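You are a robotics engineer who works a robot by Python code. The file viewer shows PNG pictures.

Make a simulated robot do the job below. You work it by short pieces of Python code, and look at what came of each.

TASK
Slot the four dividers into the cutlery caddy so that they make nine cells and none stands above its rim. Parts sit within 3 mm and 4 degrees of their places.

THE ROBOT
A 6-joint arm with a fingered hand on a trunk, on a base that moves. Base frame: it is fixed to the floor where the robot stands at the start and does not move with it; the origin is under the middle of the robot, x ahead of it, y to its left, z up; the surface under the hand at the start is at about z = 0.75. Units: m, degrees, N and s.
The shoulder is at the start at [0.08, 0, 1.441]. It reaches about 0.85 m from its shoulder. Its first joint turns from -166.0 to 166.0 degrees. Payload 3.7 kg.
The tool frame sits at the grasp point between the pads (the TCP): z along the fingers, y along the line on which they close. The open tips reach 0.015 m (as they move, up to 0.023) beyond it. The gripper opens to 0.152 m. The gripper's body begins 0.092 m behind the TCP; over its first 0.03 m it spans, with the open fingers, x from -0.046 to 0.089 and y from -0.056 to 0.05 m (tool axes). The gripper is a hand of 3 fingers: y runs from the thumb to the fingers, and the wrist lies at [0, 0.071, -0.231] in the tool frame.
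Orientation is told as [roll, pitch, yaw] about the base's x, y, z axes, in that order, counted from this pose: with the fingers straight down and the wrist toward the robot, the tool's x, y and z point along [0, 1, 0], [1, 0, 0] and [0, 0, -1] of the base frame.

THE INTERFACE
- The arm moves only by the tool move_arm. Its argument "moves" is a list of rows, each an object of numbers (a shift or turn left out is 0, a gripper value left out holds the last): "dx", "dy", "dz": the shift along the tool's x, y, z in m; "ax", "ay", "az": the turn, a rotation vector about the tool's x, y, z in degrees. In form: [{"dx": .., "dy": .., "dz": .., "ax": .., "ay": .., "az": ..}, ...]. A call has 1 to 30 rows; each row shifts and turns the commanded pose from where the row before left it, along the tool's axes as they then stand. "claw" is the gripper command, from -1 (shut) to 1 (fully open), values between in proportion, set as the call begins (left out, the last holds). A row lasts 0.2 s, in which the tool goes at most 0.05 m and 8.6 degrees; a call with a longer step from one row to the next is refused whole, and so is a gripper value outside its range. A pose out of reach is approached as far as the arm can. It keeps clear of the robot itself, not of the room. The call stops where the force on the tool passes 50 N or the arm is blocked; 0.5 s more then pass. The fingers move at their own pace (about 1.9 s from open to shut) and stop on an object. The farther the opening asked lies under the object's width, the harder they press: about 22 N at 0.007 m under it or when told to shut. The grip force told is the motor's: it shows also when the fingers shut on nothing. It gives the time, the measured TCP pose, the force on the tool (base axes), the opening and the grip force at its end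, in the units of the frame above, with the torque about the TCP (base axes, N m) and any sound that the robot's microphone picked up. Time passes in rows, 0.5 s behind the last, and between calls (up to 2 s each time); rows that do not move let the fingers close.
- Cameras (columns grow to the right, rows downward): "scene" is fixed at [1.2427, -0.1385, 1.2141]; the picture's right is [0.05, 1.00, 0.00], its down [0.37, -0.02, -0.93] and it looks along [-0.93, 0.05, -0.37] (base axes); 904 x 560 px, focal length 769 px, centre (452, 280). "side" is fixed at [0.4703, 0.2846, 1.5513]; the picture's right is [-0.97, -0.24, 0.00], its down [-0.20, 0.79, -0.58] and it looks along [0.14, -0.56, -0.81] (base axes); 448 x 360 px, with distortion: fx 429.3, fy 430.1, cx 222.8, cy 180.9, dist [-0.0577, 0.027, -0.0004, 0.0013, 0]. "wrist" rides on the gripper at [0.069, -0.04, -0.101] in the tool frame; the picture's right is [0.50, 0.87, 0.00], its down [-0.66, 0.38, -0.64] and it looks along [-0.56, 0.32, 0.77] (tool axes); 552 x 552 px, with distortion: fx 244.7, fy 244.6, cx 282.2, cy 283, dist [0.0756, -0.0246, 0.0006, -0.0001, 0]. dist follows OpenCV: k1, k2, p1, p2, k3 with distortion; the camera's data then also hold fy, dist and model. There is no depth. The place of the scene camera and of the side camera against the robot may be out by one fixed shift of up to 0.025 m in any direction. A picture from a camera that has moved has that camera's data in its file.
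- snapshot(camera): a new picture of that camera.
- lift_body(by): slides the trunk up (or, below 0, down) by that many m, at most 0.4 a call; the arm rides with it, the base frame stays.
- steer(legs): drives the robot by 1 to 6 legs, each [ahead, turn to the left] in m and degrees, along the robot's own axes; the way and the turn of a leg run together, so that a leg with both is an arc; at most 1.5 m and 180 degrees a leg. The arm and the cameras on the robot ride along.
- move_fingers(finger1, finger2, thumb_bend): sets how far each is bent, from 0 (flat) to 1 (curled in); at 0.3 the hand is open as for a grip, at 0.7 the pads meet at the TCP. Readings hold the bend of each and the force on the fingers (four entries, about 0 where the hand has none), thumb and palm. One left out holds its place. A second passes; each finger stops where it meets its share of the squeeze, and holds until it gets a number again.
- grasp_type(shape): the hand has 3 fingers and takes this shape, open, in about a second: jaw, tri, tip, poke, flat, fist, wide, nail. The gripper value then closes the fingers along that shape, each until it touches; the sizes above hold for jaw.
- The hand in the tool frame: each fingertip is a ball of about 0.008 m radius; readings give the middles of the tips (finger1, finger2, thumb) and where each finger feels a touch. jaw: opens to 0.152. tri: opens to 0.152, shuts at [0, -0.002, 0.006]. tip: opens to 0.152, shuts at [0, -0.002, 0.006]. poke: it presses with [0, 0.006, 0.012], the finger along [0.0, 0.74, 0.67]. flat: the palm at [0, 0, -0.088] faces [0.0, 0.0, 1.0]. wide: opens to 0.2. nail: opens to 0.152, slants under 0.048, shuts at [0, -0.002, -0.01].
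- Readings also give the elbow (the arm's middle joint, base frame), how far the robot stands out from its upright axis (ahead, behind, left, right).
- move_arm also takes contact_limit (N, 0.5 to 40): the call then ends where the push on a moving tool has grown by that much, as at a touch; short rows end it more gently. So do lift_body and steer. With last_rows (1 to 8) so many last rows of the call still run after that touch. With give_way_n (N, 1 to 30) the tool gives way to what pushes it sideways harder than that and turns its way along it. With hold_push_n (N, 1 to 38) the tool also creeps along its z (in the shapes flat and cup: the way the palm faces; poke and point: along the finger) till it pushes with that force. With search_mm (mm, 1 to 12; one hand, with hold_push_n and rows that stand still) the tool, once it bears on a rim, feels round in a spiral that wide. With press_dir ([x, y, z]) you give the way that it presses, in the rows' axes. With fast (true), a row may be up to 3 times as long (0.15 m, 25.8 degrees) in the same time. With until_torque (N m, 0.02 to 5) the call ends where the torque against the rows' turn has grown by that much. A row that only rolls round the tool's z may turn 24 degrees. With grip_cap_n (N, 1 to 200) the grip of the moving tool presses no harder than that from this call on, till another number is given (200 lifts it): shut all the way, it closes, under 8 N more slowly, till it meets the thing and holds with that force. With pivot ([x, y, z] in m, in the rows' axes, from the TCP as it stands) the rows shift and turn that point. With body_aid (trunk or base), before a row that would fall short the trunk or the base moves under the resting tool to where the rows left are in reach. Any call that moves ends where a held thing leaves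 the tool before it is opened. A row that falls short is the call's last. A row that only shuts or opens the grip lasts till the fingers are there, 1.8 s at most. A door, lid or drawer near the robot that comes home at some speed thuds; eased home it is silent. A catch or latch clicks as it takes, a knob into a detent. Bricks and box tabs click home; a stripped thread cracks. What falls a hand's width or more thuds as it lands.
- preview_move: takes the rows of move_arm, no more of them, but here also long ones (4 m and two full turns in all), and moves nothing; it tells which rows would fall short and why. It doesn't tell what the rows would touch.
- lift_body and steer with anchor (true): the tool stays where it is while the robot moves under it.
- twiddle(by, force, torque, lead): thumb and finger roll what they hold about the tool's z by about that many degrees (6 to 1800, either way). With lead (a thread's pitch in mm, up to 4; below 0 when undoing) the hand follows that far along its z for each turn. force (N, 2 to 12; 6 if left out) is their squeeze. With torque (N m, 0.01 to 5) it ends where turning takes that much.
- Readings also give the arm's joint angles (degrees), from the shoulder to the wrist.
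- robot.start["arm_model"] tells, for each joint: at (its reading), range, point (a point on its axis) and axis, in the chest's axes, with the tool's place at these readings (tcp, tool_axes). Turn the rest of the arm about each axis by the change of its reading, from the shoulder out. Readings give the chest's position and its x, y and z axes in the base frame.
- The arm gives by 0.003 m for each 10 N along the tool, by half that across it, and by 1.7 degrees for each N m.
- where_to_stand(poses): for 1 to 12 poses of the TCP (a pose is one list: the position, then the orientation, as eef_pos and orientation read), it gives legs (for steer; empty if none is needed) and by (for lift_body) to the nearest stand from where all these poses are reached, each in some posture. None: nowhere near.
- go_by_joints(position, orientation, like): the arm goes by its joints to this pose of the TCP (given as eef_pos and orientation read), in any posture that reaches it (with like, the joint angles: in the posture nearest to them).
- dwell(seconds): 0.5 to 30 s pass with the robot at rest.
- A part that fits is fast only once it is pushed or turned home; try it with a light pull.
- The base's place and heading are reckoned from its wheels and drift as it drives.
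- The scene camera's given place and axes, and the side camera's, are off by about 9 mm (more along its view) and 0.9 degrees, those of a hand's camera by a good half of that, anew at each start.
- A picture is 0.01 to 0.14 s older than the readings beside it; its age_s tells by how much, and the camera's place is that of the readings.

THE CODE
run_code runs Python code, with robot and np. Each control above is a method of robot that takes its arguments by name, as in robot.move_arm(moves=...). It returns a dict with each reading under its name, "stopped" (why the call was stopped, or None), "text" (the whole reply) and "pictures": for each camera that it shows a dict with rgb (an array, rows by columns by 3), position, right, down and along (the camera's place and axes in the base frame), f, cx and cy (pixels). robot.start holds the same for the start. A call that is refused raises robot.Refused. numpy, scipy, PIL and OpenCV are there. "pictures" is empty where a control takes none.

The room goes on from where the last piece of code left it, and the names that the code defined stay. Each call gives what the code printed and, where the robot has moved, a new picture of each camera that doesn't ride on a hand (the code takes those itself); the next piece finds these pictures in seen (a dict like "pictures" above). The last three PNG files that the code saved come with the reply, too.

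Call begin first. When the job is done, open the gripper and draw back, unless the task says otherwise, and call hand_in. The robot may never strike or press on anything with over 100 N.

Request:
begin()

```text
The code runs in /workdir/runs/start0.
time_s: 0.0
eef_pos: [0.5021, -0.3267, 1.09]
orientation: [0.0, 0.0, 0.1]
contact_force: [-0.1, -0.3, -0.4]
wrist_torque: [0.0, -0.01, -0.01]
gripper_width: 0.1518
grasp_force: 0.0
shape: jaw
bend: [0.3, 0.3, 0.3]
finger forces: [0.0, 0.0, 0.1, 0.1, 0.0, 0.0]
fingertips: [[0.072, 0.0417, 0.0063], [-0.0724, 0.0419, 0.0064], [-0.0002, -0.084, 0.0056]]
joint angles: [33.5, 77.6, 0.0, 2.3, -22.7, -113.2, -36.3]
elbow: [0.3644, -0.1871, 1.3983]
trunk travel left (down, up): [-0.801, 0.039]
robot x, y, heading: [0.0012, 0.0026, -0.2]
stands out: [0.635, 0.268, 0.304, 0.413]
chest position: [-0.0004, 0.0002, 1.44]
chest axes: [[1.0, 0.0, 0.0], [0.0, 1.0, 0.0001], [0.0, -0.0001, 1.0]]
at 0 s; pictures: scene, side
```

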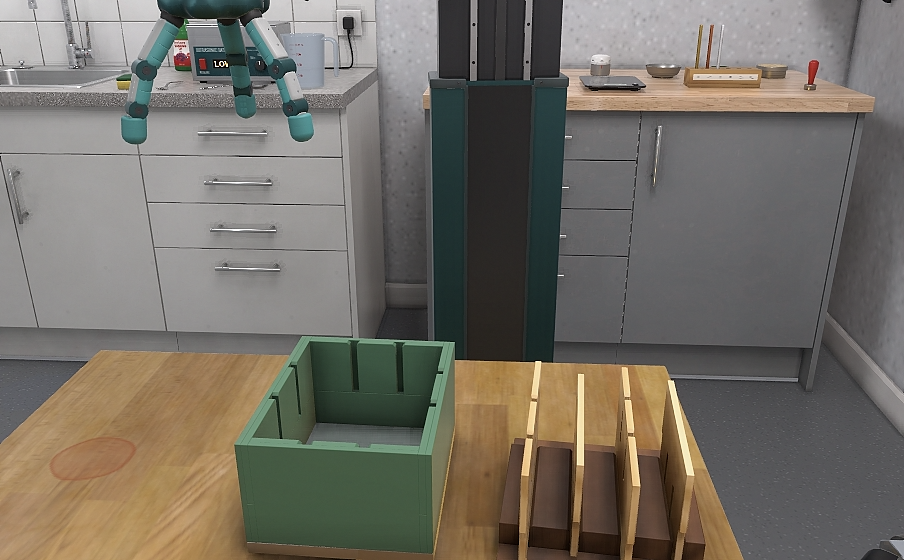

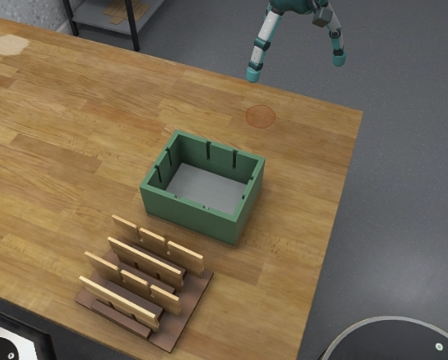

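```python
import cv2, json
from PIL import Image
print(robot.start.keys())
print(robot.start['arm_model'])
P=robot.start['pictures']
for k,v in P.items():
    print(k,{a:(b if a!='rgb' else b.shape) for a,b in v.items()})
def crop(p,box,s,name):
    im=Image.fromarray(p['rgb'] if isinstance(p,dict) else p).crop(box)
    im=im.resize((int(im.width*s),int(im.height*s)),Image.BICUBIC); im.save(name)
crop(P['scene'],(220,320,720,560),3,'a.png')
crop(P['side'],(60,110,290,360),4.5,'b.png')
r=robot.snapshot(camera='wrist')
w=r['pictures']['wrist']
print({a:(b if a!='rgb' else b.shape) for a,b in w.items()})
crop(w,(0,0,552,552),2,'c.png')
```

```text
dict_keys(['stopped', 'text', 'time_s', 'eef_pos', 'orientation', 'contact_force', 'wrist_torque', 'gripper_width', 'grasp_force', 'shape', 'bend', 'finger forces', 'fingertips', 'joint angles', 'elbow', 'trunk travel left (down, up)', 'robot x, y, heading', 'stands out', 'chest position', 'chest axes', 'pictures', 'arm_model'])
{'at': [33.54, 77.59, 0.0, 2.29, -22.73, -113.19, -36.29], 'range': [[-164.0, 164.0], [-66.0, 124.0], [0.0, 0.0], [2.0, 147.0], [-164.0, 164.0], [-115.0, 55.0], [-172.0, 172.0]], 'point': [[0.0799, 0.0002, 0.0983], [0.0799, 0.0002, 0.0001], [0.1633, -0.0551, -0.0219], [0.364, -0.1882, -0.039], [0.4276, -0.2303, -0.0882], [0.5736, -0.3272, -0.1194], [0.5286, -0.3271, -0.173]], 'axis': [[0.0, -0.0001, -1.0], [-0.5526, -0.8335, 0.0001], [0.0, 0.0, 0.0], [-0.5526, -0.8335, 0.0001], [0.8205, -0.544, -0.1755], [-0.4531, -0.8062, 0.3804], [-0.6434, 0.0004, -0.7656]], 'slides': [False, False, False, False, False, False, False], 'tcp': [0.5028, -0.327, -0.35], 'tool_axes': [[0.0001, 1.0, 0.0004], [1.0, -0.0001, -0.0008], [-0.0008, 0.0004, -1.0]]}
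scene {'position': array([ 1.2427, -0.1385,  1.2141]), 'right': array([0.0523, 0.9986, 0.    ]), 'down': array([ 0.3701, -0.0194, -0.9288]), 'along': array([-0.9275,  0.0486, -0.3706]), 'f': 769.3, 'cx': 452.0, 'cy': 280.0, 'age_s': 0.12, 'rgb': (560, 904, 3)}
wrist {'position': array([ 0.4635, -0.2582,  1.1904]), 'right': array([ 0.8659,  0.5002, -0.002 ]), 'down': array([ 0.384 , -0.6622,  0.6435]), 'along': array([ 0.3205, -0.5579, -0.7655]), 'f': 244.7, 'cx': 282.2, 'cy': 283.0, 'fy': 244.6, 'dist': array([ 0.0756, -0.0246,  0.0006, -0.0001,  0.    ]), 'model': 'radial', 'age_s': 0.021, 'rgb': (552, 552, 3)}
side {'position': array([0.4703, 0.2846, 1.5513]), 'right': array([-0.9702, -0.2422,  0.    ]), 'down': array([-0.1971,  0.7897, -0.581 ]), 'along': array([ 0.1407, -0.5637, -0.8139]), 'f': 429.3, 'cx': 222.8, 'cy': 180.9, 'fy': 430.1, 'dist': array([-0.0577,  0.027 , -0.0004,  0.0013,  0.    ]), 'model': 'radial', 'age_s': 0.091, 'rgb': (360, 448, 3)}
{'position': array([ 0.4635, -0.2582,  1.1904]), 'right': array([ 0.8659,  0.5002, -0.002 ]), 'down': array([ 0.384 , -0.6622,  0.6435]), 'along': array([ 0.3205, -0.5579, -0.7655]), 'f': 244.7, 'cx': 282.2, 'cy': 283.0, 'fy': 244.6, 'dist': array([ 0.0756, -0.0246,  0.0006, -0.0001,  0.    ]), 'model': 'radial', 'age_s': 0.021, 'rgb': (552, 552, 3)}
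at 0 s; pictures: a.png, b.png, c.png
```

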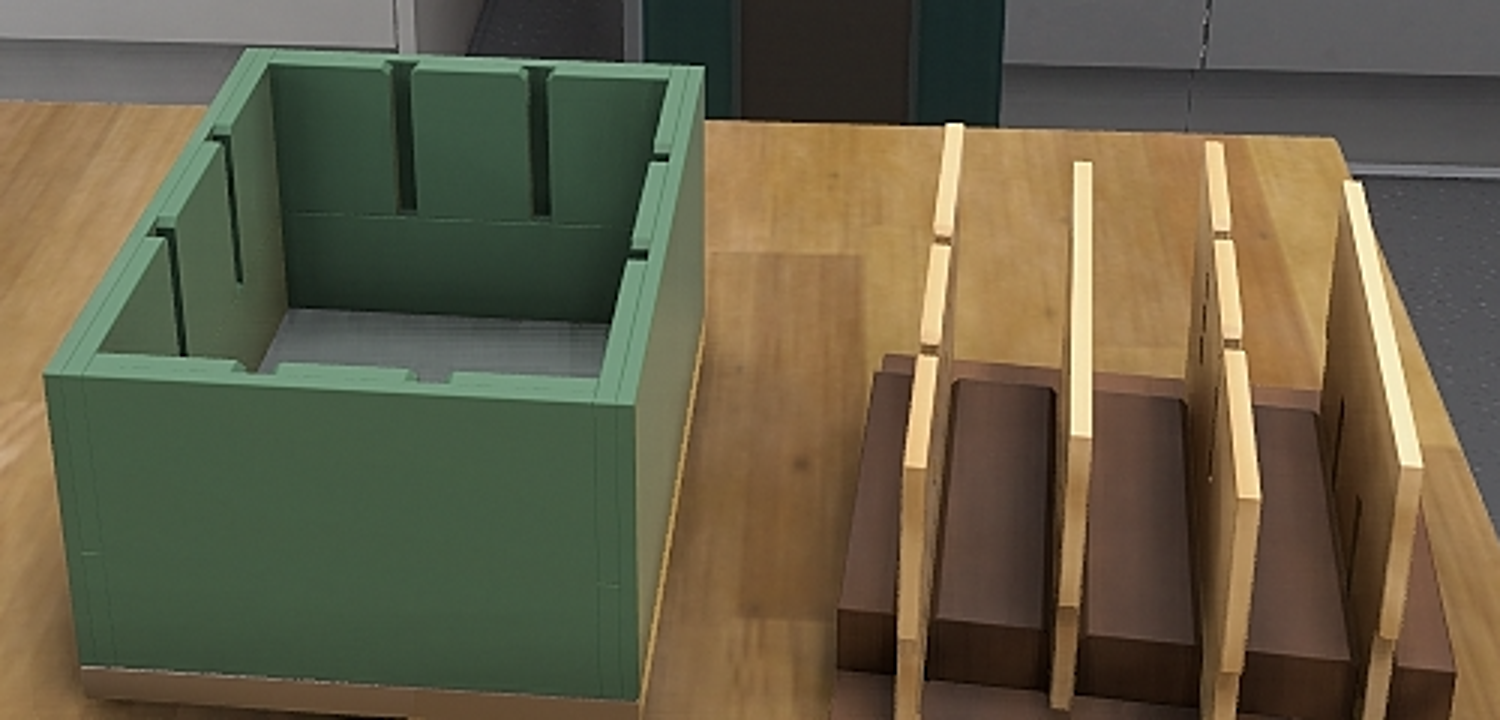

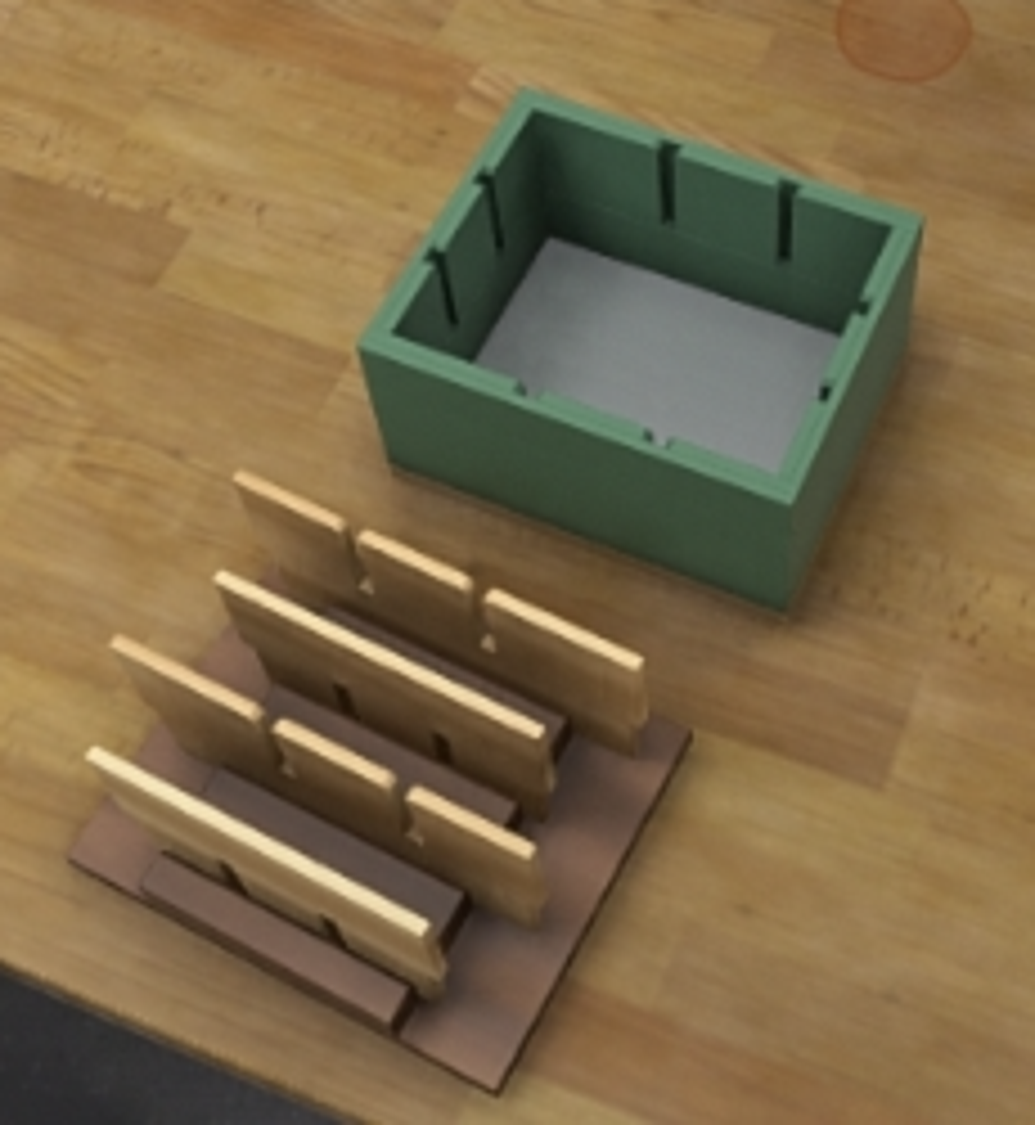

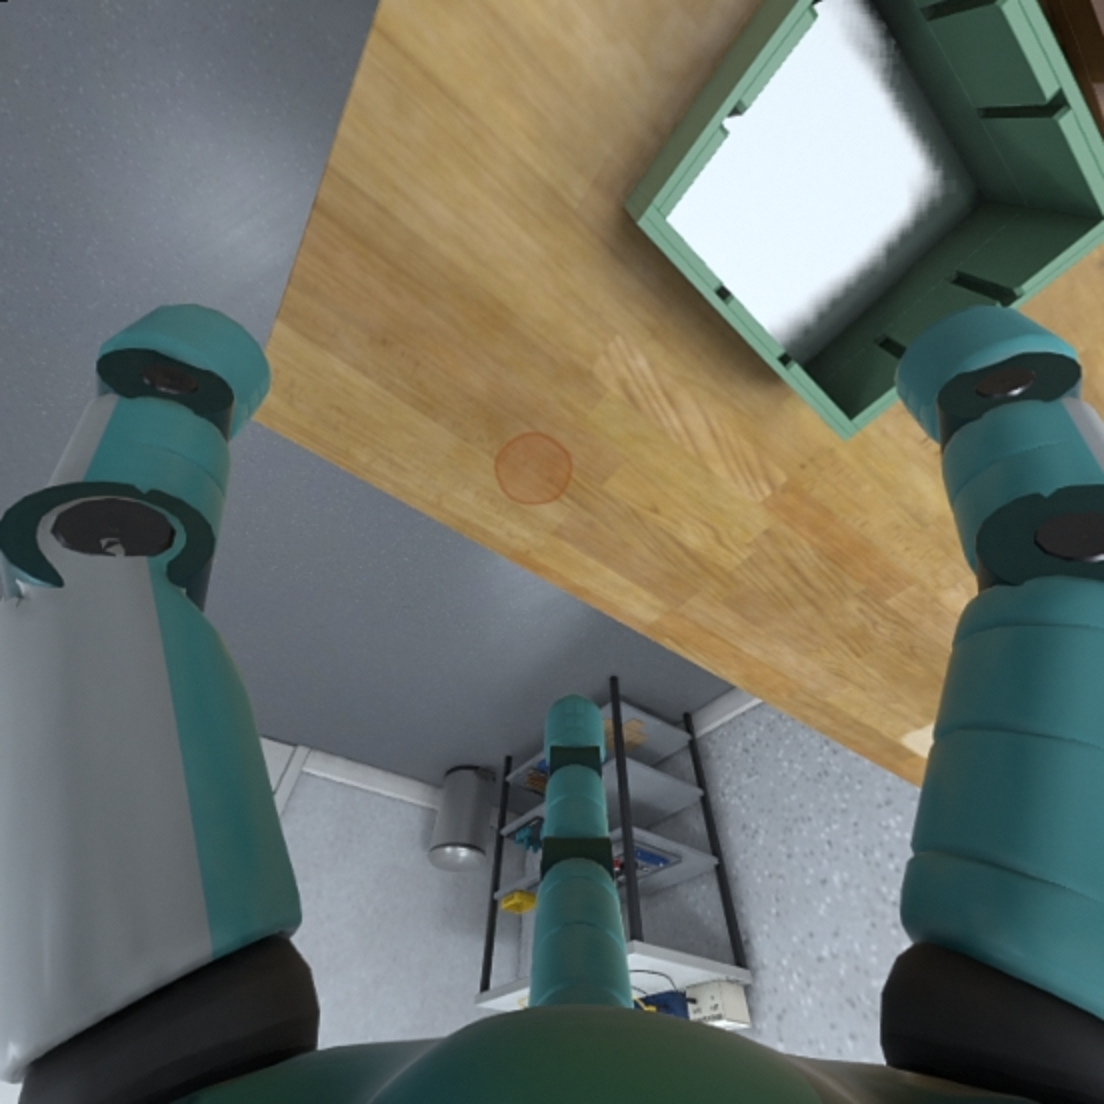

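```python
from scipy.spatial.transform import Rotation as Rot
from scipy.optimize import least_squares
np.set_printoptions(precision=4,suppress=True,linewidth=160)
def Kof(p): return np.array([[p['f'],0,p['cx']],[0,p.get('fy',p['f']),p['cy']],[0,0,1.]])
def Dof(p): return np.array(p.get('dist',np.zeros(5)),float)
def Rc(p):
    M=np.array([p['right'],p['down'],p['along']],float).T
    u,_,vt=np.linalg.svd(M); return u@vt
def ray(p,uv):
    n=cv2.undistortPointsIter(np.array([[uv]],float),Kof(p),Dof(p),None,None,(cv2.TERM_CRITERIA_COUNT|cv2.TERM_CRITERIA_EPS,50,1e-9))[0,0]
    d=Rc(p)@np.array([n[0],n[1],1]); return np.array(p['position'],float),d/np.linalg.norm(d)
def proj(p,X):
    X=np.atleast_2d(np.array(X,float)); c=(X-np.array(p['position']))@Rc(p)
    x=c[:,0]/c[:,2]; y=c[:,1]/c[:,2]; k1,k2,p1,p2,k3=Dof(p); r2=x*x+y*y
    f=1+k1*r2+k2*r2*r2+k3*r2**3
    xd=x*f+2*p1*x*y+p2*(r2+2*x*x); yd=y*f+p1*(r2+2*y*y)+2*p2*x*y
    return np.stack([p['f']*xd+p['cx'],p.get('fy',p['f'])*yd+p['cy']],1)
def tri(obs):
    A=np.zeros((3,3));b=np.zeros(3);rs=[]
    for p,uv in obs:
        o,d=ray(p,uv); M=np.eye(3)-np.outer(d,d); A+=M;b+=M@o; rs.append((o,M))
    X=np.linalg.solve(A,b); return X,[round(float(np.linalg.norm(M@(X-o))),4) for o,M in rs]
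def onz(p,uv,z):
    o,d=ray(p,uv); return o+d*(z-o[2])/d[2]
S=P['scene'];D=P['side']
sa=lambda u,v:(220+u/3-.5,320+v/3-.5)
sb=lambda u,v:(60+u/4.5-.5,110+v/4.5-.5)
pts={'c--':((247,48),(925,216)),'c-+':((705,66),(793,503)),'c+-':((45,374),(523,88)),'c++':((635,405),(358,346)),
'cb++':((638,702),(390,462)),
'd1-':((954,124),(641,661)),'d1+':((915,467),(238,476)),'d2-':((1083,162),(542,731)),'d2+':((1081,436),(220,576)),
'd3-':((1214,142),(533,851)),'d3+':((1249,499),(115,640)),'d4-':((1353,181),(427,926)),'d4+':((1411,466),(92,752))}
for k,(a,b) in pts.items(): print(k,*tri([(S,sa(*a)),(D,sb(*b))]))
```

```text
c-- [ 0.5196 -0.2591  0.8698] [0.0044, 0.0044]
c-+ [ 0.544  -0.102   0.8697] [0.003, 0.003]
c+- [ 0.7178 -0.2868  0.8718] [0.005, 0.005]
c++ [ 0.7421 -0.1309  0.8716] [0.003, 0.003]
cb++ [ 0.7425 -0.1311  0.7763] [0.003, 0.003]
d1- [ 0.5854 -0.0226  0.8663] [0.0015, 0.0015]
d1+ [ 0.7688 -0.0612  0.8683] [0.0015, 0.0015]
d2- [0.6138 0.014  0.8665] [0.0009, 0.0009]
d2+ [ 0.7581 -0.0169  0.8679] [0.0009, 0.0009]
d3- [0.603  0.0589 0.8662] [0.0001, 0.0001]
d3+ [0.7869 0.019  0.8683] [0.0001, 0.0001]
d4- [0.6313 0.0948 0.8668] [0.0002, 0.0002]
d4+ [0.7758 0.0635 0.8679] [0.0007, 0.0007]
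at 0 s; pictures: none, as the robot has not moved
```

```python
R0=np.array([[0,1,0],[1,0,0],[0,0,-1.]]).T
def Rof(o): return Rot.from_euler('xyz',o,degrees=True).as_matrix()@R0
def oof(R): return Rot.from_matrix(R@R0.T).as_euler('xyz',degrees=True)
AM=robot.start['arm_model']
q0=np.array(AM['at']); rng=np.array(AM['range']); 
def fk(q,chest=np.array([0,0,1.44])):
    R=np.eye(3);t=np.zeros(3)
    for i in range(7):
        if i==2: continue
        a=np.array(AM['axis'][i]);a=a/np.linalg.norm(a);p=np.array(AM['point'][i])
        Ri=Rot.from_rotvec(a*np.radians(q[i]-q0[i])).as_matrix()
        t=t+R@(p-Ri@p);R=R@Ri
    return chest+R@np.array(AM['tcp'])+t, R@np.array(AM['tool_axes']).T
act=[0,1,3,4,5,6]
def ik(p,R,qi,chest=np.array([0,0,1.44])):
    def f(x):
        q=np.zeros(7);q[act]=x;pp,RR=fk(q,chest)
        return np.r_[(pp-p)*1000,Rot.from_matrix(RR@R.T).as_rotvec()*300]
    x0=np.clip(np.array(qi,float)[act],rng[act,0]+.01,rng[act,1]-.01)
    s=least_squares(f,x0,bounds=(rng[act,0],rng[act,1]))
    q=np.zeros(7);q[act]=s.x;return q,np.linalg.norm(s.fun)
rs=np.random.RandomState(0)
def allik(p,R,chest,n=10):
    out=[]
    for i in range(n):
        qi=np.array([0,50,0,60,rs.uniform(-160,160),rs.uniform(-110,50),rs.uniform(-170,170)])
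        q,e=ik(p,R,qi,chest)
        if e<1 and not any(np.abs(q-o).max()<2 for o in out): out.append(q)
    return out
for ch in (1.44,1.3):
  for nm,p in (('rack',[0.69,0.02,0.86]),('cad',[0.63,-0.195,0.86]),('cadhi',[0.63,-0.195,0.99])):
    for yaw in (-10,80,170,-100):
        print(ch,nm,yaw,[np.round(q).astype(int).tolist() for q in allik(np.array(p),Rof([0,0,yaw]),np.array([0,0,ch]),6)])
```

```text
1.44 rack -10 []
1.44 rack 80 []
1.44 rack 170 []
1.44 rack -100 []
1.44 cad -10 []
1.44 cad 80 []
1.44 cad 170 []
1.44 cad -100 []
1.44 cadhi -10 []
1.44 cadhi 80 []
1.44 cadhi 170 [[21, 41, 0, 60, 8, -62, 168]]
1.44 cadhi -100 []
1.3 rack -10 []
1.3 rack 80 []
1.3 rack 170 [[-3, 48, 0, 48, -10, -57, -164]]
1.3 rack -100 []
1.3 cad -10 []
1.3 cad 80 []
1.3 cad 170 [[21, 41, 0, 62, 8, -64, 168]]
1.3 cad -100 []
1.3 cadhi -10 []
1.3 cadhi 80 [[13, 62, 0, 47, -41, -103, -104]]
1.3 cadhi 170 [[21, 49, 0, 76, 7, -85, 171]]
1.3 cadhi -100 [[26, 72, 0, 24, 40, -105, 81]]
at 0 s; pictures: none, as the robot has not moved
```

```python
print(onz(S,(100,350),.76),onz(S,(666,366),.76),onz(D,(363,112),.76),onz(D,(297,359),.76))
for ch,bx in ((1.2,0),(1.1,0),(1.0,0),(1.2,.08),(1.1,.08)):
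  for nm,p in (('rack',[0.70,0.07,0.85]),('cad',[0.65,-0.195,0.85]),('cadhi',[0.65,-0.195,0.99])):
    print(ch,bx,nm,end=' ')
    for yaw in (-10,80,170,-100):
        print(yaw,[np.round(q[act]).astype(int).tolist() for q in allik(np.array(p),Rof([0,0,yaw]),np.array([bx,0,ch]),4)],end=' | ')
    print()
```

```text
[ 0.327  -0.5477  0.76  ] [0.4085 0.1718 0.76  ] [ 0.3097 -0.5619  0.76  ] [0.3872 0.0785 0.76  ]
1.2 0 rack -10 [] | 80 [] | 170 [[-8, 54, 55, -12, -71, -161]] | -100 [] | 
1.2 0 cad -10 [] | 80 [[12, 73, 13, -40, -86, -89]] | 170 [[20, 49, 66, 7, -75, 171]] | -100 [] | 
1.2 0 cadhi -10 [] | 80 [[12, 77, 36, -42, -105, -106]] | 170 [] | -100 [] | 
1.1 0 rack -10 [] | 80 [] | 170 [[-8, 62, 61, -12, -84, -164]] | -100 [[0, 82, 13, 39, -88, 101]] | 
1.1 0 cad -10 [] | 80 [[12, 73, 36, -41, -103, -104]] | 170 [[20, 57, 71, 7, -89, 172]] | -100 [] | 
1.1 0 cadhi -10 [] | 80 [[12, 96, 13, -41, -103, -104]] | 170 [] | -100 [] | 
1.0 0 rack -10 [] | 80 [] | 170 [] | -100 [] | 
1.0 0 cad -10 [] | 80 [[12, 85, 30, -42, -107, -108]] | 170 [] | -100 [] | 
1.0 0 cadhi -10 [] | 80 [] | 170 [] | -100 [] | 
1.2 0.08 rack -10 [] | 80 [] | 170 [[-10, 39, 86, -13, -87, -164]] | -100 [] | 
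1.2 0.08 cad -10 [] | 80 [[14, 46, 72, -43, -109, -112]] | 170 [] | -100 [] | 
1.2 0.08 cadhi -10 [] | 80 [] | 170 [] | -100 [] | 
1.1 0.08 rack -10 [] | 80 [] | 170 [[-10, 49, 90, -13, -101, -167]] | -100 [[0, 56, 73, 44, -114, 124]] | 
1.1 0.08 cad -10 [] | 80 [] | 170 [] | -100 [] | 
1.1 0.08 cadhi -10 [] | 80 [] | 170 [] | -100 [] |
at 0 s; pictures: none, as the robot has not moved
```

```python
def seed(p,yaw):
    y=(yaw+180)%360-180
    if abs(y)>135: return [0,45,0,60,0,-60,170 if y>0 else -170]
    return [0,55,0,50,-40,-95,-100] if y>0 else [0,55,0,50,40,-95,100]
poses=[]
for z in (0.85,0.99):
    for p in ([0.677,-0.042],[0.704,0.079]):
        poses.append((p+[z],78));poses.append((p+[z],-102))
    for p in ([0.63,-0.195],):
        poses.append((p+[z],81.7));poses.append((p+[z],-98.3));poses.append((p+[z],171.7))
for bx,ch in ((.12,1.3),(.12,1.36),(.16,1.36),(.16,1.42),(.2,1.42),(.2,1.46)):
    print(bx,ch)
    for p,y in poses:
        q,e=ik(np.array(p),Rof([0,0,y]),seed(p,y),np.array([bx,0,ch]))
        print('   ',p,y,np.round(q[act]).astype(int),round(e,1))
```

```text
0.12 1.3
    [0.677, -0.042, 0.85] 78 [  -3   36   69  -42 -111  -88] 0.0
    [0.677, -0.042, 0.85] -102 [  14   33   75   42 -105  101] 0.0
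    [0.704, 0.079, 0.85] 78 [ -16   48   47  -37 -111  -71] 0.0
    [0.704, 0.079, 0.85] -102 [ -1  36  70  39 -94 110] 0.0
    [0.63, -0.195, 0.85] 81.7 [  16   30   81  -40 -101 -109] 0.0
    [0.63, -0.195, 0.85] -98.3 [  32   38   66   41 -115   80] 5.6
    [0.63, -0.195, 0.85] 171.7 [ 27  21  96  12 -79 163] 0.0
    [0.677, -0.042, 0.99] 78 [  -2   48   70  -47 -115 -102] 62.7
    [0.677, -0.042, 0.99] -102 [  13   42   85   47 -115  117] 32.5
    [0.704, 0.079, 0.99] 78 [ -16   71   23  -39 -115  -73] 47.1
    [0.704, 0.079, 0.99] -102 [  -1   45   85   42 -112  126] 0.0
    [0.63, -0.195, 0.99] 81.7 [  16   40   93  -46 -115 -125] 17.4
    [0.63, -0.195, 0.99] -98.3 [  32   69   26   40 -115   79] 80.2
    [0.63, -0.195, 0.99] 171.7 [  27   33  109   12 -104  168] 0.0
0.12 1.36
    [0.677, -0.042, 0.85] 78 [  -3   36   56  -39 -101  -80] 0.0
    [0.677, -0.042, 0.85] -102 [ 14  32  63  40 -95  92] 0.0
    [0.704, 0.079, 0.85] 78 [-16  57  13 -35 -91 -56] 0.3
    [0.704, 0.079, 0.85] -102 [ -1  35  58  39 -84 102] 0.0
    [0.63, -0.195, 0.85] 81.7 [  16   29   70  -40  -92 -101] 0.0
    [0.63, -0.195, 0.85] -98.3 [  32   37   54   38 -106   72] 0.0
    [0.63, -0.195, 0.85] 171.7 [ 27  19  86  13 -67 160] 0.0
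    [0.677, -0.042, 0.99] 78 [  -2   41   73  -45 -115  -97] 30.9
    [0.677, -0.042, 0.99] -102 [  14   37   85   45 -115  111] 0.2
    [0.704, 0.079, 0.99] 78 [ -15   57   42  -39 -115  -76] 28.4
    [0.704, 0.079, 0.99] -102 [  -1   40   80   40 -105  119] 0.0
    [0.63, -0.195, 0.99] 81.7 [  16   35   90  -43 -112 -119] 0.0
    [0.63, -0.195, 0.99] -98.3 [  31   46   61   43 -115   87] 53.7
    [0.63, -0.195, 0.99] 171.7 [ 27  27 105  12 -93 166] 0.0
0.16 1.36
    [0.677, -0.042, 0.85] 78 [  -3   27   72  -40 -107  -84] 0.0
    [0.677, -0.042, 0.85] -102 [  15   24   77   41 -100   95] 0.0
    [0.704, 0.079, 0.85] 78 [ -17   38   52  -36 -109  -67] 0.0
    [0.704, 0.079, 0.85] -102 [ -1  27  73  39 -89 106] 0.0
    [0.63, -0.195, 0.85] 81.7 [  17   21   82  -40  -94 -105] 0.0
    [0.63, -0.195, 0.85] -98.3 [  35   30   68   39 -113   74] 0.0
    [0.63, -0.195, 0.85] 171.7 [ 30  13  95  15 -70 158] 0.0
    [0.677, -0.042, 0.99] 78 [  -2   33   86  -46 -115 -102] 52.8
    [0.677, -0.042, 0.99] -102 [  14   31   94   46 -115  113] 22.3
    [0.704, 0.079, 0.99] 78 [ -16   55   42  -39 -115  -76] 61.8
    [0.704, 0.079, 0.99] -102 [  -1   33   93   42 -109  124] 0.0
    [0.63, -0.195, 0.99] 81.7 [  17   29  101  -44 -115 -124] 0.0
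    [0.63, -0.195, 0.99] -98.3 [  32   37   75   44 -115   90] 81.9
    [0.63, -0.195, 0.99] 171.7 [ 30  22 113  14 -98 165] 0.0
0.16 1.42
    [0.677, -0.042, 0.85] 78 [ -3  29  56 -39 -96 -75] 0.0
    [0.677, -0.042, 0.85] -102 [ 15  25  63  40 -90  86] 0.0
    [0.704, 0.079, 0.85] 78 [-17  46  23 -34 -91 -54] 0.0
    [0.704, 0.079, 0.85] -102 [ -1  28  58  40 -78  97] 0.0
    [0.63, -0.195, 0.85] 81.7 [ 17  22  69 -40 -84 -97] 0.0
    [0.63, -0.195, 0.85] -98.3 [  35   31   52   36 -101   65] 0.0
    [0.63, -0.195, 0.85] 171.7 [ 30  12  83  16 -58 154] 0.0
    [0.677, -0.042, 0.99] 78 [  -3   30   83  -44 -115  -95] 16.7
    [0.677, -0.042, 0.99] -102 [  15   27   90   44 -112  106] 0.0
    [0.704, 0.079, 0.99] 78 [ -16   42   58  -39 -115  -76] 28.5
    [0.704, 0.079, 0.99] -102 [  -1   29   86   40 -101  116] 0.0
    [0.63, -0.195, 0.99] 81.7 [  17   25   94  -41 -106 -116] 0.0
    [0.63, -0.195, 0.99] -98.3 [  33   33   73   42 -115   83] 44.6
    [0.63, -0.195, 0.99] 171.7 [ 30  17 107  14 -86 162] 0.0
0.2 1.42
    [0.677, -0.042, 0.85] 78 [  -4   20   71  -39 -101  -78] 0.0
    [0.677, -0.042, 0.85] -102 [ 16  17  75  40 -95  88] 0.0
    [0.704, 0.079, 0.85] 78 [ -19   31   52  -35 -103  -61] 0.0
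    [0.704, 0.079, 0.85] -102 [ -1  20  72  39 -82 101] 0.0
    [0.63, -0.195, 0.85] 81.7 [  19   14   80  -39  -86 -101] 0.0
    [0.63, -0.195, 0.85] -98.3 [  38   24   65   36 -107   66] 0.0
    [0.63, -0.195, 0.85] 171.7 [ 33   6  91  18 -61 151] 0.0
    [0.677, -0.042, 0.99] 78 [  -2   22   94  -45 -115  -98] 32.9
    [0.677, -0.042, 0.99] -102 [  16   21  100   45 -115  108] 4.5
    [0.704, 0.079, 0.99] 78 [ -17   34   70  -40 -115  -79] 55.9
    [0.704, 0.079, 0.99] -102 [  -1   23   97   40 -105  119] 0.0
    [0.63, -0.195, 0.99] 81.7 [  19   19  104  -42 -108 -120] 0.0
    [0.63, -0.195, 0.99] -98.3 [  35   25   84   42 -115   84] 67.6
    [0.63, -0.195, 0.99] 171.7 [ 33  12 115  16 -89 160] 0.0
0.2 1.46
    [0.677, -0.042, 0.85] 78 [ -4  22  59 -38 -93 -72] 0.0
    [0.677, -0.042, 0.85] -102 [ 16  19  64  40 -87  82] 0.0
    [0.704, 0.079, 0.85] 78 [-19  36  33 -34 -92 -54] 0.0
    [0.704, 0.079, 0.85] -102 [ -1  21  60  40 -75  95] 0.0
    [0.63, -0.195, 0.85] 81.7 [ 19  15  69 -40 -79 -95] 0.0
    [0.63, -0.195, 0.85] -98.3 [ 38  26  52  34 -99  59] 0.0
    [0.63, -0.195, 0.85] 171.7 [ 33   7  81  20 -52 148] 0.0
    [0.677, -0.042, 0.99] 78 [  -3   21   90  -43 -115  -93] 7.5
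    [0.677, -0.042, 0.99] -102 [  16   19   94   43 -110  103] 0.0
    [0.704, 0.079, 0.99] 78 [ -18   32   69  -39 -115  -74] 29.0
    [0.704, 0.079, 0.99] -102 [ -1  21  92  39 -99 114] 0.0
    [0.63, -0.195, 0.99] 81.7 [  19   16   99  -40 -102 -114] 0.0
    [0.63, -0.195, 0.99] -98.3 [  36   24   80   40 -115   79] 40.8
    [0.63, -0.195, 0.99] 171.7 [ 33   9 109  16 -81 158] 0.0
at 0 s; pictures: none, as the robot has not moved
```

```python
crop(D,(270,260,448,360),6,'a.png')
for z in (0.1,0.2,0.3,0.35):
    print(z,[onz(D,uv,z)[:2] for uv in ((323,358),(345,332),(380,319),(420,316),(447,322))])
print(robot.where_to_stand(poses=[[0.677,-0.042,0.85,0,0,78],[0.704,0.079,0.85,0,0,-102],[0.63,-0.195,0.85,0,0,81.7],[0.63,-0.195,0.85,0,0,171.7]])['text'])
```

```text
0.1 [array([ 0.2364, -0.1164]), array([ 0.1743, -0.2174]), array([ 0.0614, -0.2896]), array([-0.073 , -0.3322]), array([-0.1637, -0.3324])]
0.2 [array([ 0.2525, -0.0888]), array([ 0.1947, -0.1828]), array([ 0.0896, -0.25  ]), array([-0.0356, -0.2897]), array([-0.12  , -0.2899])]
0.3 [array([ 0.2686, -0.0612]), array([ 0.2151, -0.1482]), array([ 0.1177, -0.2105]), array([ 0.0019, -0.2472]), array([-0.0763, -0.2473])]
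0.35 [array([ 0.2767, -0.0473]), array([ 0.2253, -0.1309]), array([ 0.1318, -0.1907]), array([ 0.0206, -0.2259]), array([-0.0544, -0.2261])]
legs: [[0.0, 45.0], [0.2121, 0.0], [0.0, -60.0]]
by: -0.2
at 0 s; pictures: scene, side, a.png
```

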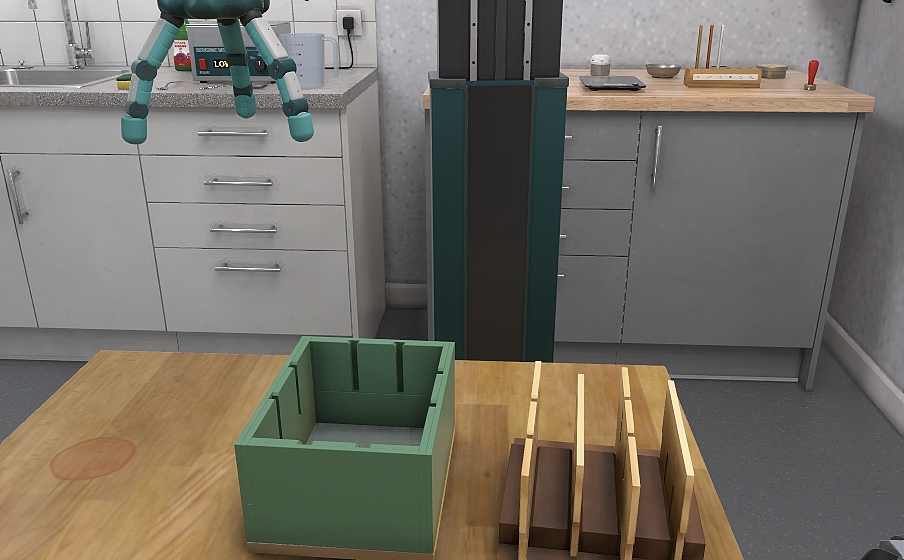

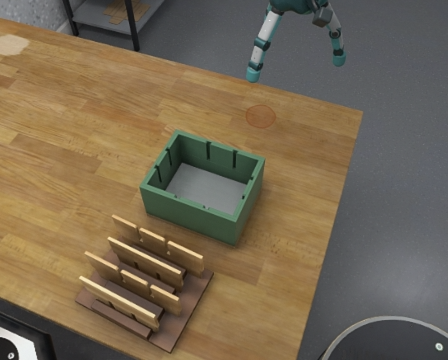

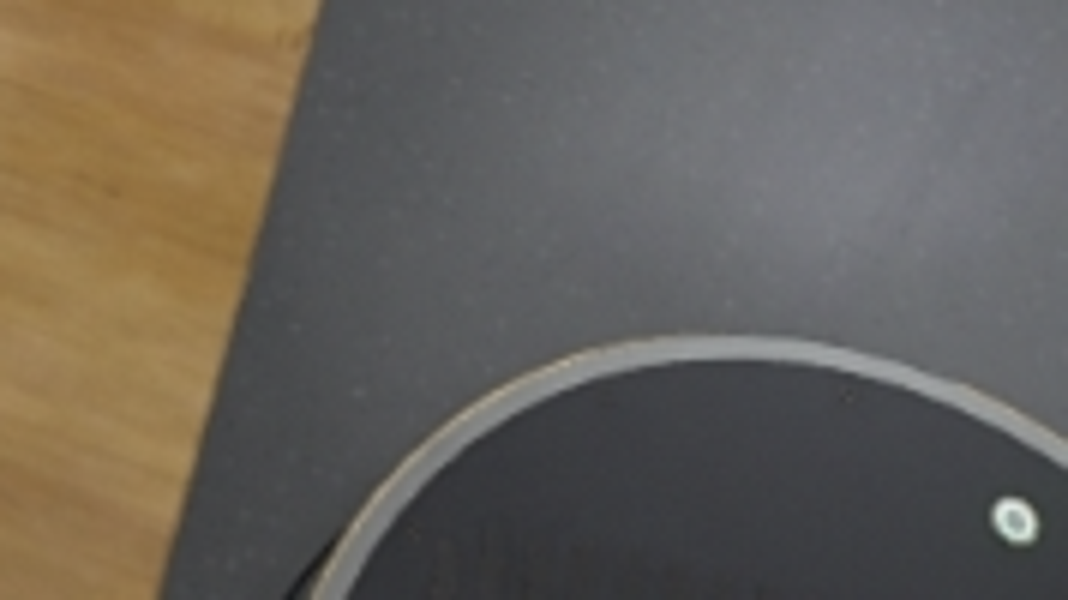

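```python
st={}
def upd(r,show=True):
    global last
    last=r
    if show: print('t',r['time_s'],'stop',r['stopped'],'p',r['eef_pos'],'o',r['orientation'],'F',r['contact_force'],'T',r['wrist_torque'],'w',r['gripper_width'],'gf',r['grasp_force'],'q',r['joint angles'],'chest',r['chest position'])
    return r
r=upd(robot.steer(legs=[[0.11,0]]))
print(r['text'])
def pose(r=None):
    r=r or last
    return np.array(r['eef_pos'],float),Rof(r['orientation'])
def rows_to(p0,Ra,p1,Rb,step=0.03,astep=6.,n=None):
    rv=Rot.from_matrix(Ra.T@Rb).as_rotvec()
    if n is None: n=int(max(1,np.ceil(np.linalg.norm(p1-p0)/step),np.ceil(np.degrees(np.linalg.norm(rv))/astep)))
    rows=[];R=Ra.copy();d=(p1-p0)/n
    for i in range(n):
        l=R.T@d;a=np.degrees(rv/n)
        rows.append(dict(dx=float(l[0]),dy=float(l[1]),dz=float(l[2]),ax=float(a[0]),ay=float(a[1]),az=float(a[2])))
        R=R@Rot.from_rotvec(rv/n).as_matrix()
    return rows
p,R=pose()
print(robot.preview_move(moves=rows_to(p,R,np.array([0.63,-0.25,1.05]),Rof([0,0,80])))['text'])
```

```text
t 1.4 stop None p [0.609, -0.3265, 1.093] o [0.0, -0.2, 0.0] F [-0.2, 0.0, 0.5] T [-0.03, -0.05, -0.01] w 0.1518 gf 0.1 q [33.6, 77.6, 0.0, 2.3, -22.7, -113.2, -36.3] chest [0.1049, -0.0004, 1.4398]
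time_s: 1.4
eef_pos: [0.609, -0.3265, 1.093]
orientation: [0.0, -0.2, 0.0]
contact_force: [-0.2, 0.0, 0.5]
wrist_torque: [-0.03, -0.05, -0.01]
gripper_width: 0.1518
grasp_force: 0.1
shape: jaw
bend: [0.3, 0.3, 0.3]
finger forces: [0.0, 0.1, 0.1, 0.0, 0.0, 0.0]
fingertips: [[0.072, 0.0417, 0.0063], [-0.0724, 0.0419, 0.0064], [-0.0002, -0.084, 0.0056]]
joint angles: [33.6, 77.6, 0.0, 2.3, -22.7, -113.2, -36.3]
elbow: [0.4754, -0.1898, 1.4002]
trunk travel left (down, up): [-0.801, 0.039]
robot x, y, heading: [0.1103, -0.0021, 0.1]
stands out: [0.63, 0.268, 0.304, 0.412]
chest position: [0.1049, -0.0004, 1.4398]
chest axes: [[1.0, 0.0009, 0.0042], [-0.0009, 1.0, -0.0001], [-0.0042, 0.0001, 1.0]]
would fall short: row 1, 2, 3, 4, 5, 6, 7, 9, 11, 13 (row 1: joint 3 at its end (1 is at the shoulder); short by 0.004 m and 3.0 degrees; another posture of the arm reaches the last pose; with body_aid the robot looks for a place from which the rows are in reach)
fingertips at the last pose, as now bent (base frame): [[0.57, -0.196, 1.042], [0.714, -0.222, 1.041], [0.62, -0.333, 1.041]]
at 1 s; pictures: scene, side
```

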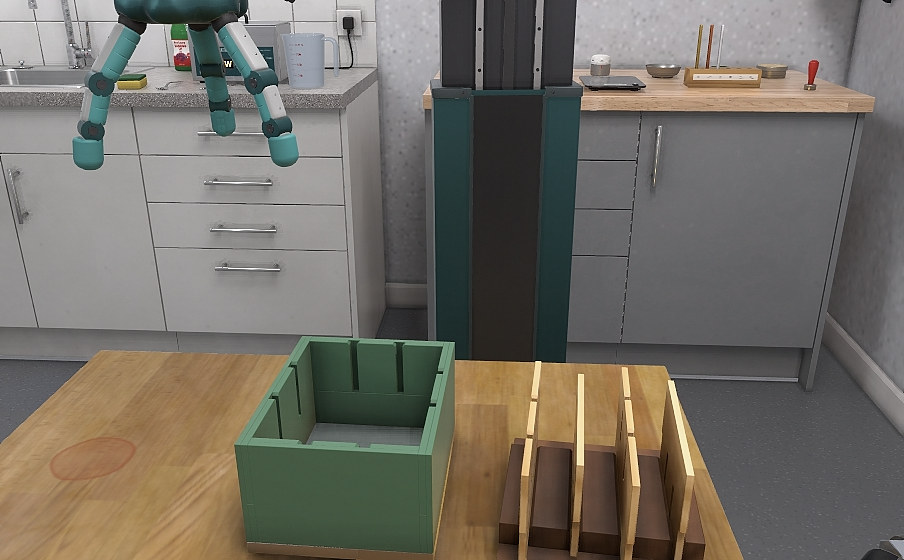

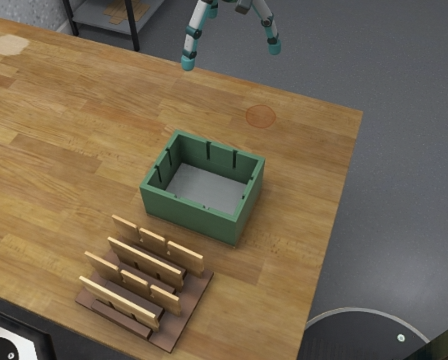

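```python
import pickle
views=[]
def snap(cam='wrist',save=None,s=2):
    r=robot.snapshot(camera=cam); p=r['pictures'][cam]
    p=dict(p); p['eef']=np.array(r.get('eef_pos',last['eef_pos']),float); p['ori']=np.array(r.get('orientation',last['orientation']),float)
    if cam=='wrist': views.append(p)
    if save: crop(p,(0,0,p['rgb'].shape[1],p['rgb'].shape[0]),s,save)
    return p
r=upd(robot.dwell(seconds=1))
print(r['chest axes'])
print(robot.snapshot(camera='wrist').keys())
snap(save='a.png')
def chest(): return np.array(last['chest position'])
def gj(p,o):
    q,e=ik(np.array(p),Rof(o),seed(p,o[2]),chest()); print('ik',np.round(q),round(e,1))
    assert e<1
    return upd(robot.go_by_joints(position=list(map(float,p)),orientation=list(map(float,o)),like=[float(x) for x in q]))
gj([0.63,-0.22,1.02],[0,0,81.7])
r=upd(robot.dwell(seconds=0.5))
snap(save='b.png');
```

```text
t 2.4 stop None p [0.6154, -0.3267, 1.0901] o [0.0, 0.1, 0.2] F [-0.1, -1.4, -0.2] T [0.0, 0.04, 0.01] w 0.1518 gf 0.0 q [33.5, 77.6, 0.0, 2.3, -22.7, -113.2, -36.3] chest [0.112, -0.0011, 1.441]
[[1.0, 0.0011, -0.0008], [-0.0011, 1.0, 0.0002], [0.0008, -0.0002, 1.0]]
dict_keys(['stopped', 'text', 'taken', 'pictures'])
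ik [  18.   34.    0.   80.  -40. -102. -113.] 0.0
t 5.0 stop None p [0.6291, -0.2201, 1.02] o [-0.1, -0.1, 81.8] F [-0.4, 0.3, -0.4] T [0.0, -0.03, 0.04] w 0.1518 gf 0.1 q [18.6, 33.9, 0.0, 79.8, -40.1, -101.7, -113.0] chest [0.1114, 0.001, 1.4411]
t 5.5 stop None p [0.6293, -0.2202, 1.02] o [0.0, -0.1, 81.6] F [0.0, 0.5, -0.2] T [-0.04, -0.01, -0.03] w 0.1518 gf 0.1 q [18.6, 34.0, 0.0, 79.6, -40.1, -101.8, -112.9] chest [0.1114, 0.0009, 1.4411]
at 6 s; pictures: scene, side, a.png, b.png
```

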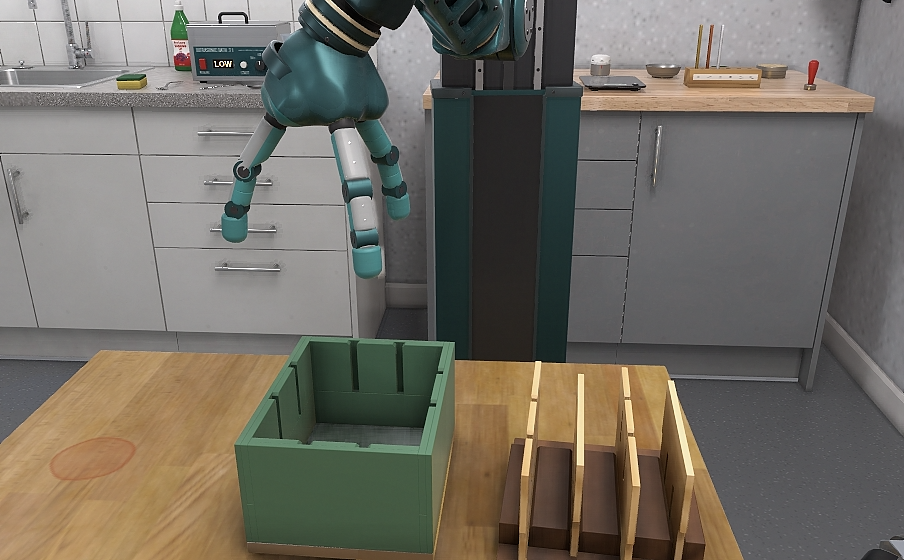

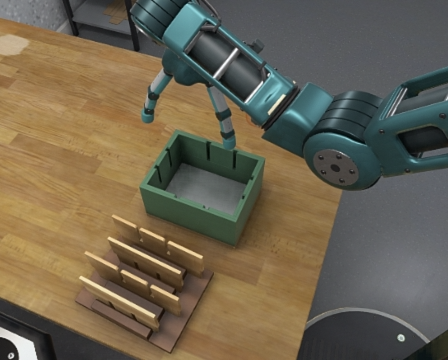

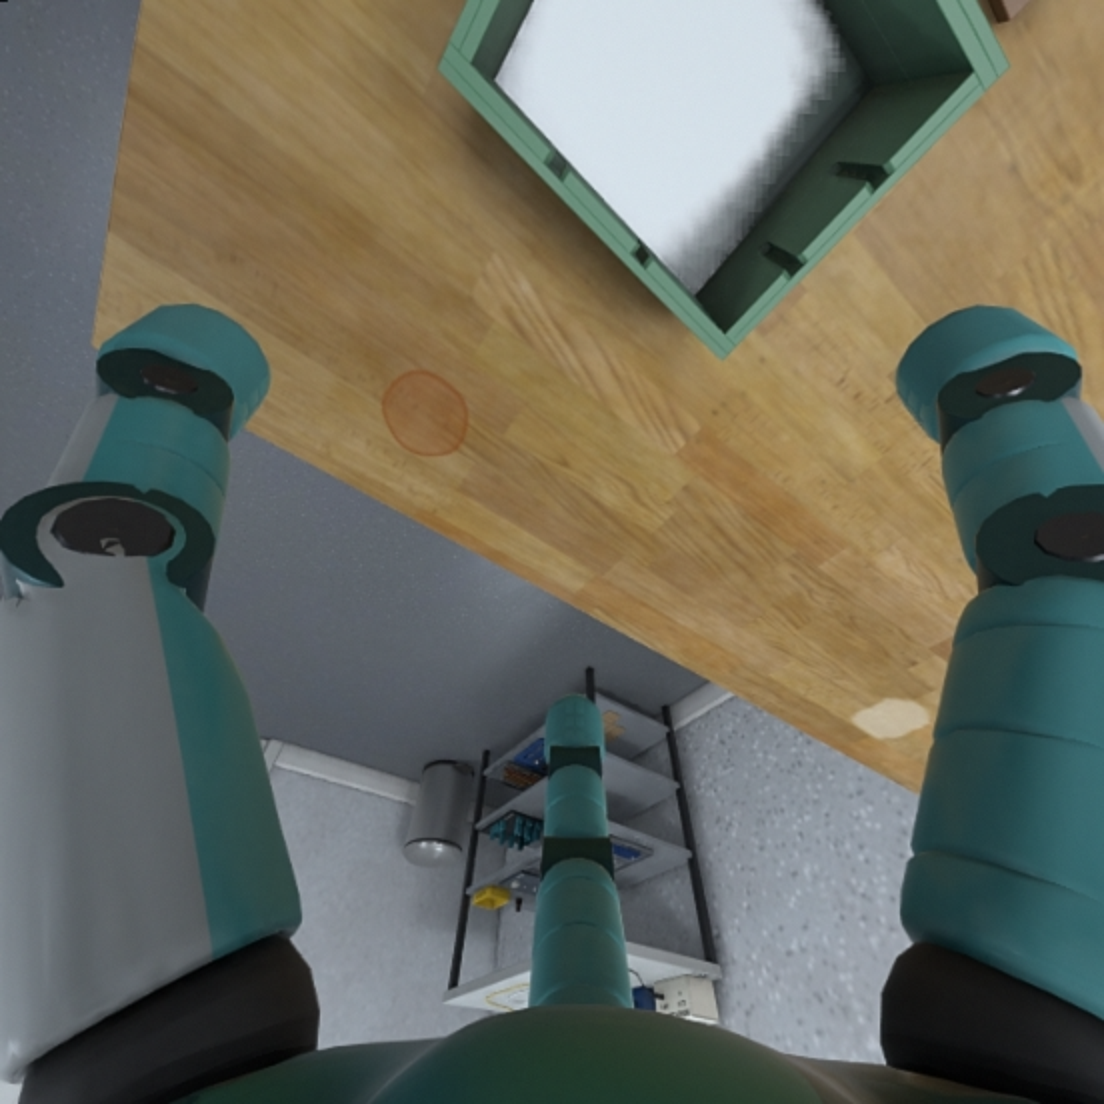

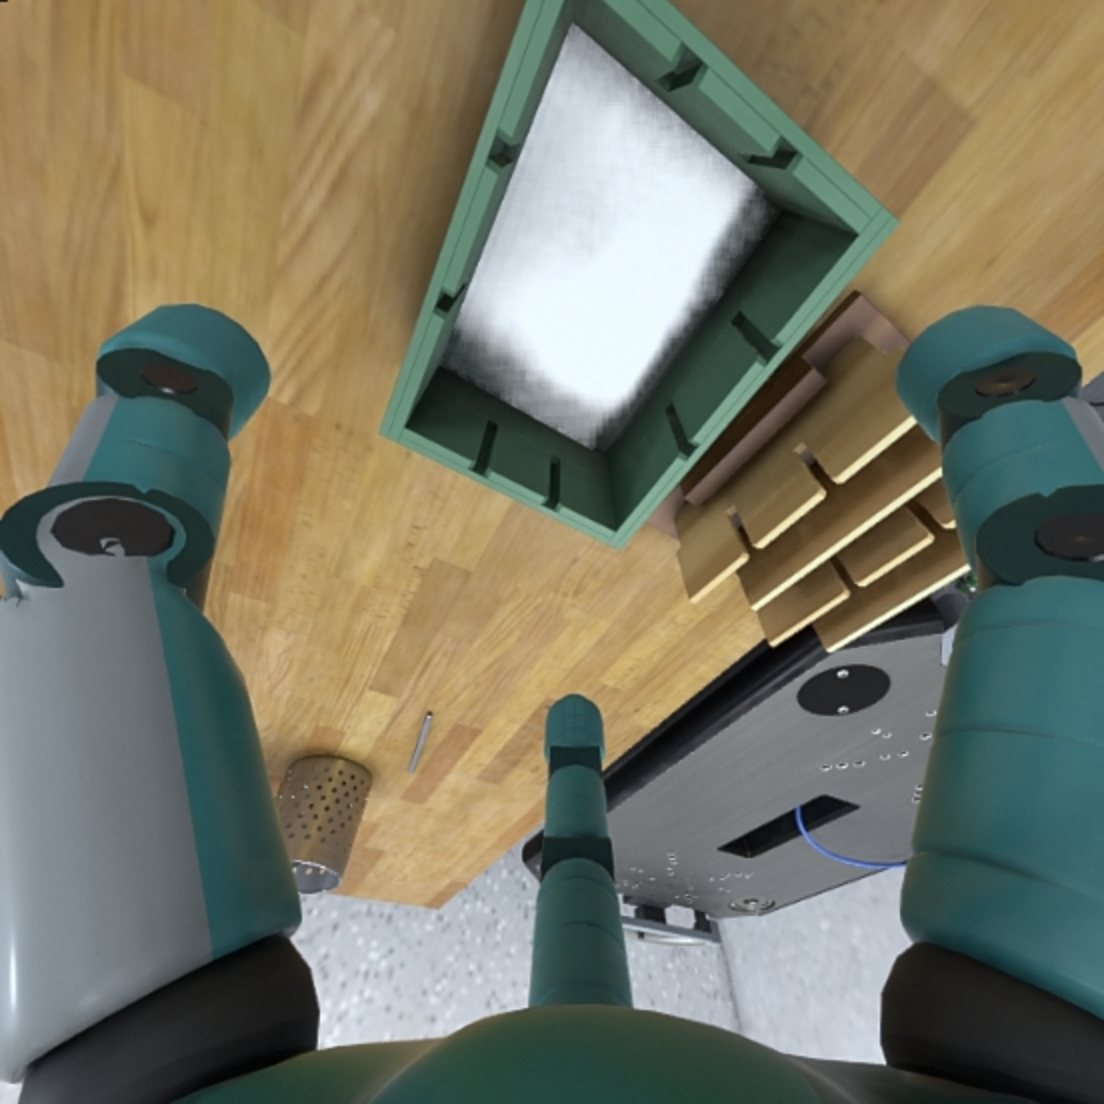

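```python
def mv(p1,o1=None,step=0.03,astep=6.,n=None,tail=0,show=True,**kw):
    p,R=pose()
    Rb=R if o1 is None else Rof(o1)
    rows=rows_to(p,R,np.array(p1,float),Rb,step,astep,n)+[dict(dx=0.)]*tail
    pv=robot.preview_move(moves=rows)['text']
    if 'would fall short: row' in pv: raise Exception(pv)
    return upd(robot.move_arm(moves=rows,**kw),show)
def settle(s=0.7,show=True): return upd(robot.dwell(seconds=s),show)
for p,o in (([0.60,-0.22,0.95],[0,0,81.7]),([0.63,-0.12,0.96],[0,0,81.7]),([0.66,-0.05,0.95],[0,0,78]),([0.62,-0.19,0.98],[0,0,125]),([0.63,-0.23,0.97],[0,0,160])):
    try:
        mv(p,o); settle(); snap()
    except Exception as e: print(p,o,e)
def montage(ps,name,cols=3,s=1):
    ims=[p['rgb'] if isinstance(p,dict) else p for p in ps]
    while len(ims)%cols: ims.append(np.zeros_like(ims[0]))
    M=np.vstack([np.hstack(ims[i:i+cols]) for i in range(0,len(ims),cols)])
    Image.fromarray(M).resize((int(M.shape[1]*s),int(M.shape[0]*s)),Image.BICUBIC).save(name)
montage(views[2:],'a.png')
```

```text
t 6.6 stop None p [0.6007, -0.2192, 0.9496] o [0.0, -0.2, 81.6] F [0.1, -0.3, 0.0] T [0.01, 0.02, -0.02] w 0.1518 gf 0.0 q [19.8, 26.5, 0.0, 77.5, -39.0, -93.6, -107.5] chest [0.1115, 0.0009, 1.4411]
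t 7.3 stop None p [0.6008, -0.2191, 0.9498] o [0.0, -0.1, 81.6] F [0.0, -0.2, 0.2] T [0.0, -0.02, -0.03] w 0.1518 gf 0.1 q [19.7, 26.5, 0.0, 77.6, -39.0, -93.7, -107.6] chest [0.1116, 0.0009, 1.4411]
t 8.5 stop None p [0.6295, -0.1202, 0.961] o [0.0, 0.3, 82.0] F [-0.6, 0.1, 0.5] T [0.0, -0.02, 0.0] w 0.1518 gf 0.0 q [6.4, 27.6, 0.0, 77.7, -41.4, -102.6, -98.7] chest [0.111, 0.0017, 1.4415]
t 9.2 stop None p [0.6307, -0.1207, 0.9609] o [0.0, 0.2, 81.9] F [-0.2, -0.4, -0.5] T [0.01, 0.05, 0.0] w 0.1518 gf 0.0 q [6.4, 27.6, 0.0, 77.8, -41.5, -102.8, -98.7] chest [0.1119, 0.0001, 1.441]
t 10.3 stop None p [0.6591, -0.0491, 0.9506] o [-0.2, -0.1, 77.9] F [-0.2, 0.7, 0.2] T [0.02, 0.03, 0.01] w 0.1518 gf 0.1 q [-2.2, 33.8, 0.0, 64.6, -40.2, -105.5, -84.2] chest [0.1119, 0.0001, 1.441]
t 11.0 stop None p [0.6594, -0.0489, 0.9506] o [-0.2, -0.2, 77.9] F [0.0, 0.1, -0.4] T [0.01, 0.02, 0.01] w 0.1518 gf 0.1 q [-2.2, 33.9, 0.0, 64.5, -40.1, -105.5, -84.2] chest [0.1118, 0.0, 1.441]
t 13.0 stop None p [0.6203, -0.1931, 0.9789] o [0.2, 0.1, 125.4] F [-0.4, 0.1, 0.0] T [0.0, 0.0, 0.0] w 0.1518 gf 0.0 q [19.0, 21.3, 0.0, 92.4, -22.7, -80.2, -147.2] chest [0.1107, -0.0014, 1.4401]
t 13.7 stop None p [0.6196, -0.1915, 0.9799] o [0.1, 0.1, 125.1] F [-0.4, 0.1, 0.1] T [0.01, 0.0, 0.0] w 0.1518 gf 0.1 q [18.9, 21.4, 0.0, 92.4, -22.7, -80.4, -147.0] chest [0.1109, -0.0009, 1.4401]
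[0.63, -0.23, 0.97] [0, 0, 160] would fall short: row 5, 6 (row 5: joint 6 at its end (1 is at the shoulder); short by 0.007 m and 6.0 degrees; another posture of the arm reaches the last pose; with body_aid the robot looks for a place from which the rows are in reach)
fingertips at the last pose, as now bent (base frame): [[0.565, -0.284, 0.963], [0.615, -0.147, 0.963], [0.709, -0.259, 0.962]]
at 14 s; pictures: scene, side, a.png
```

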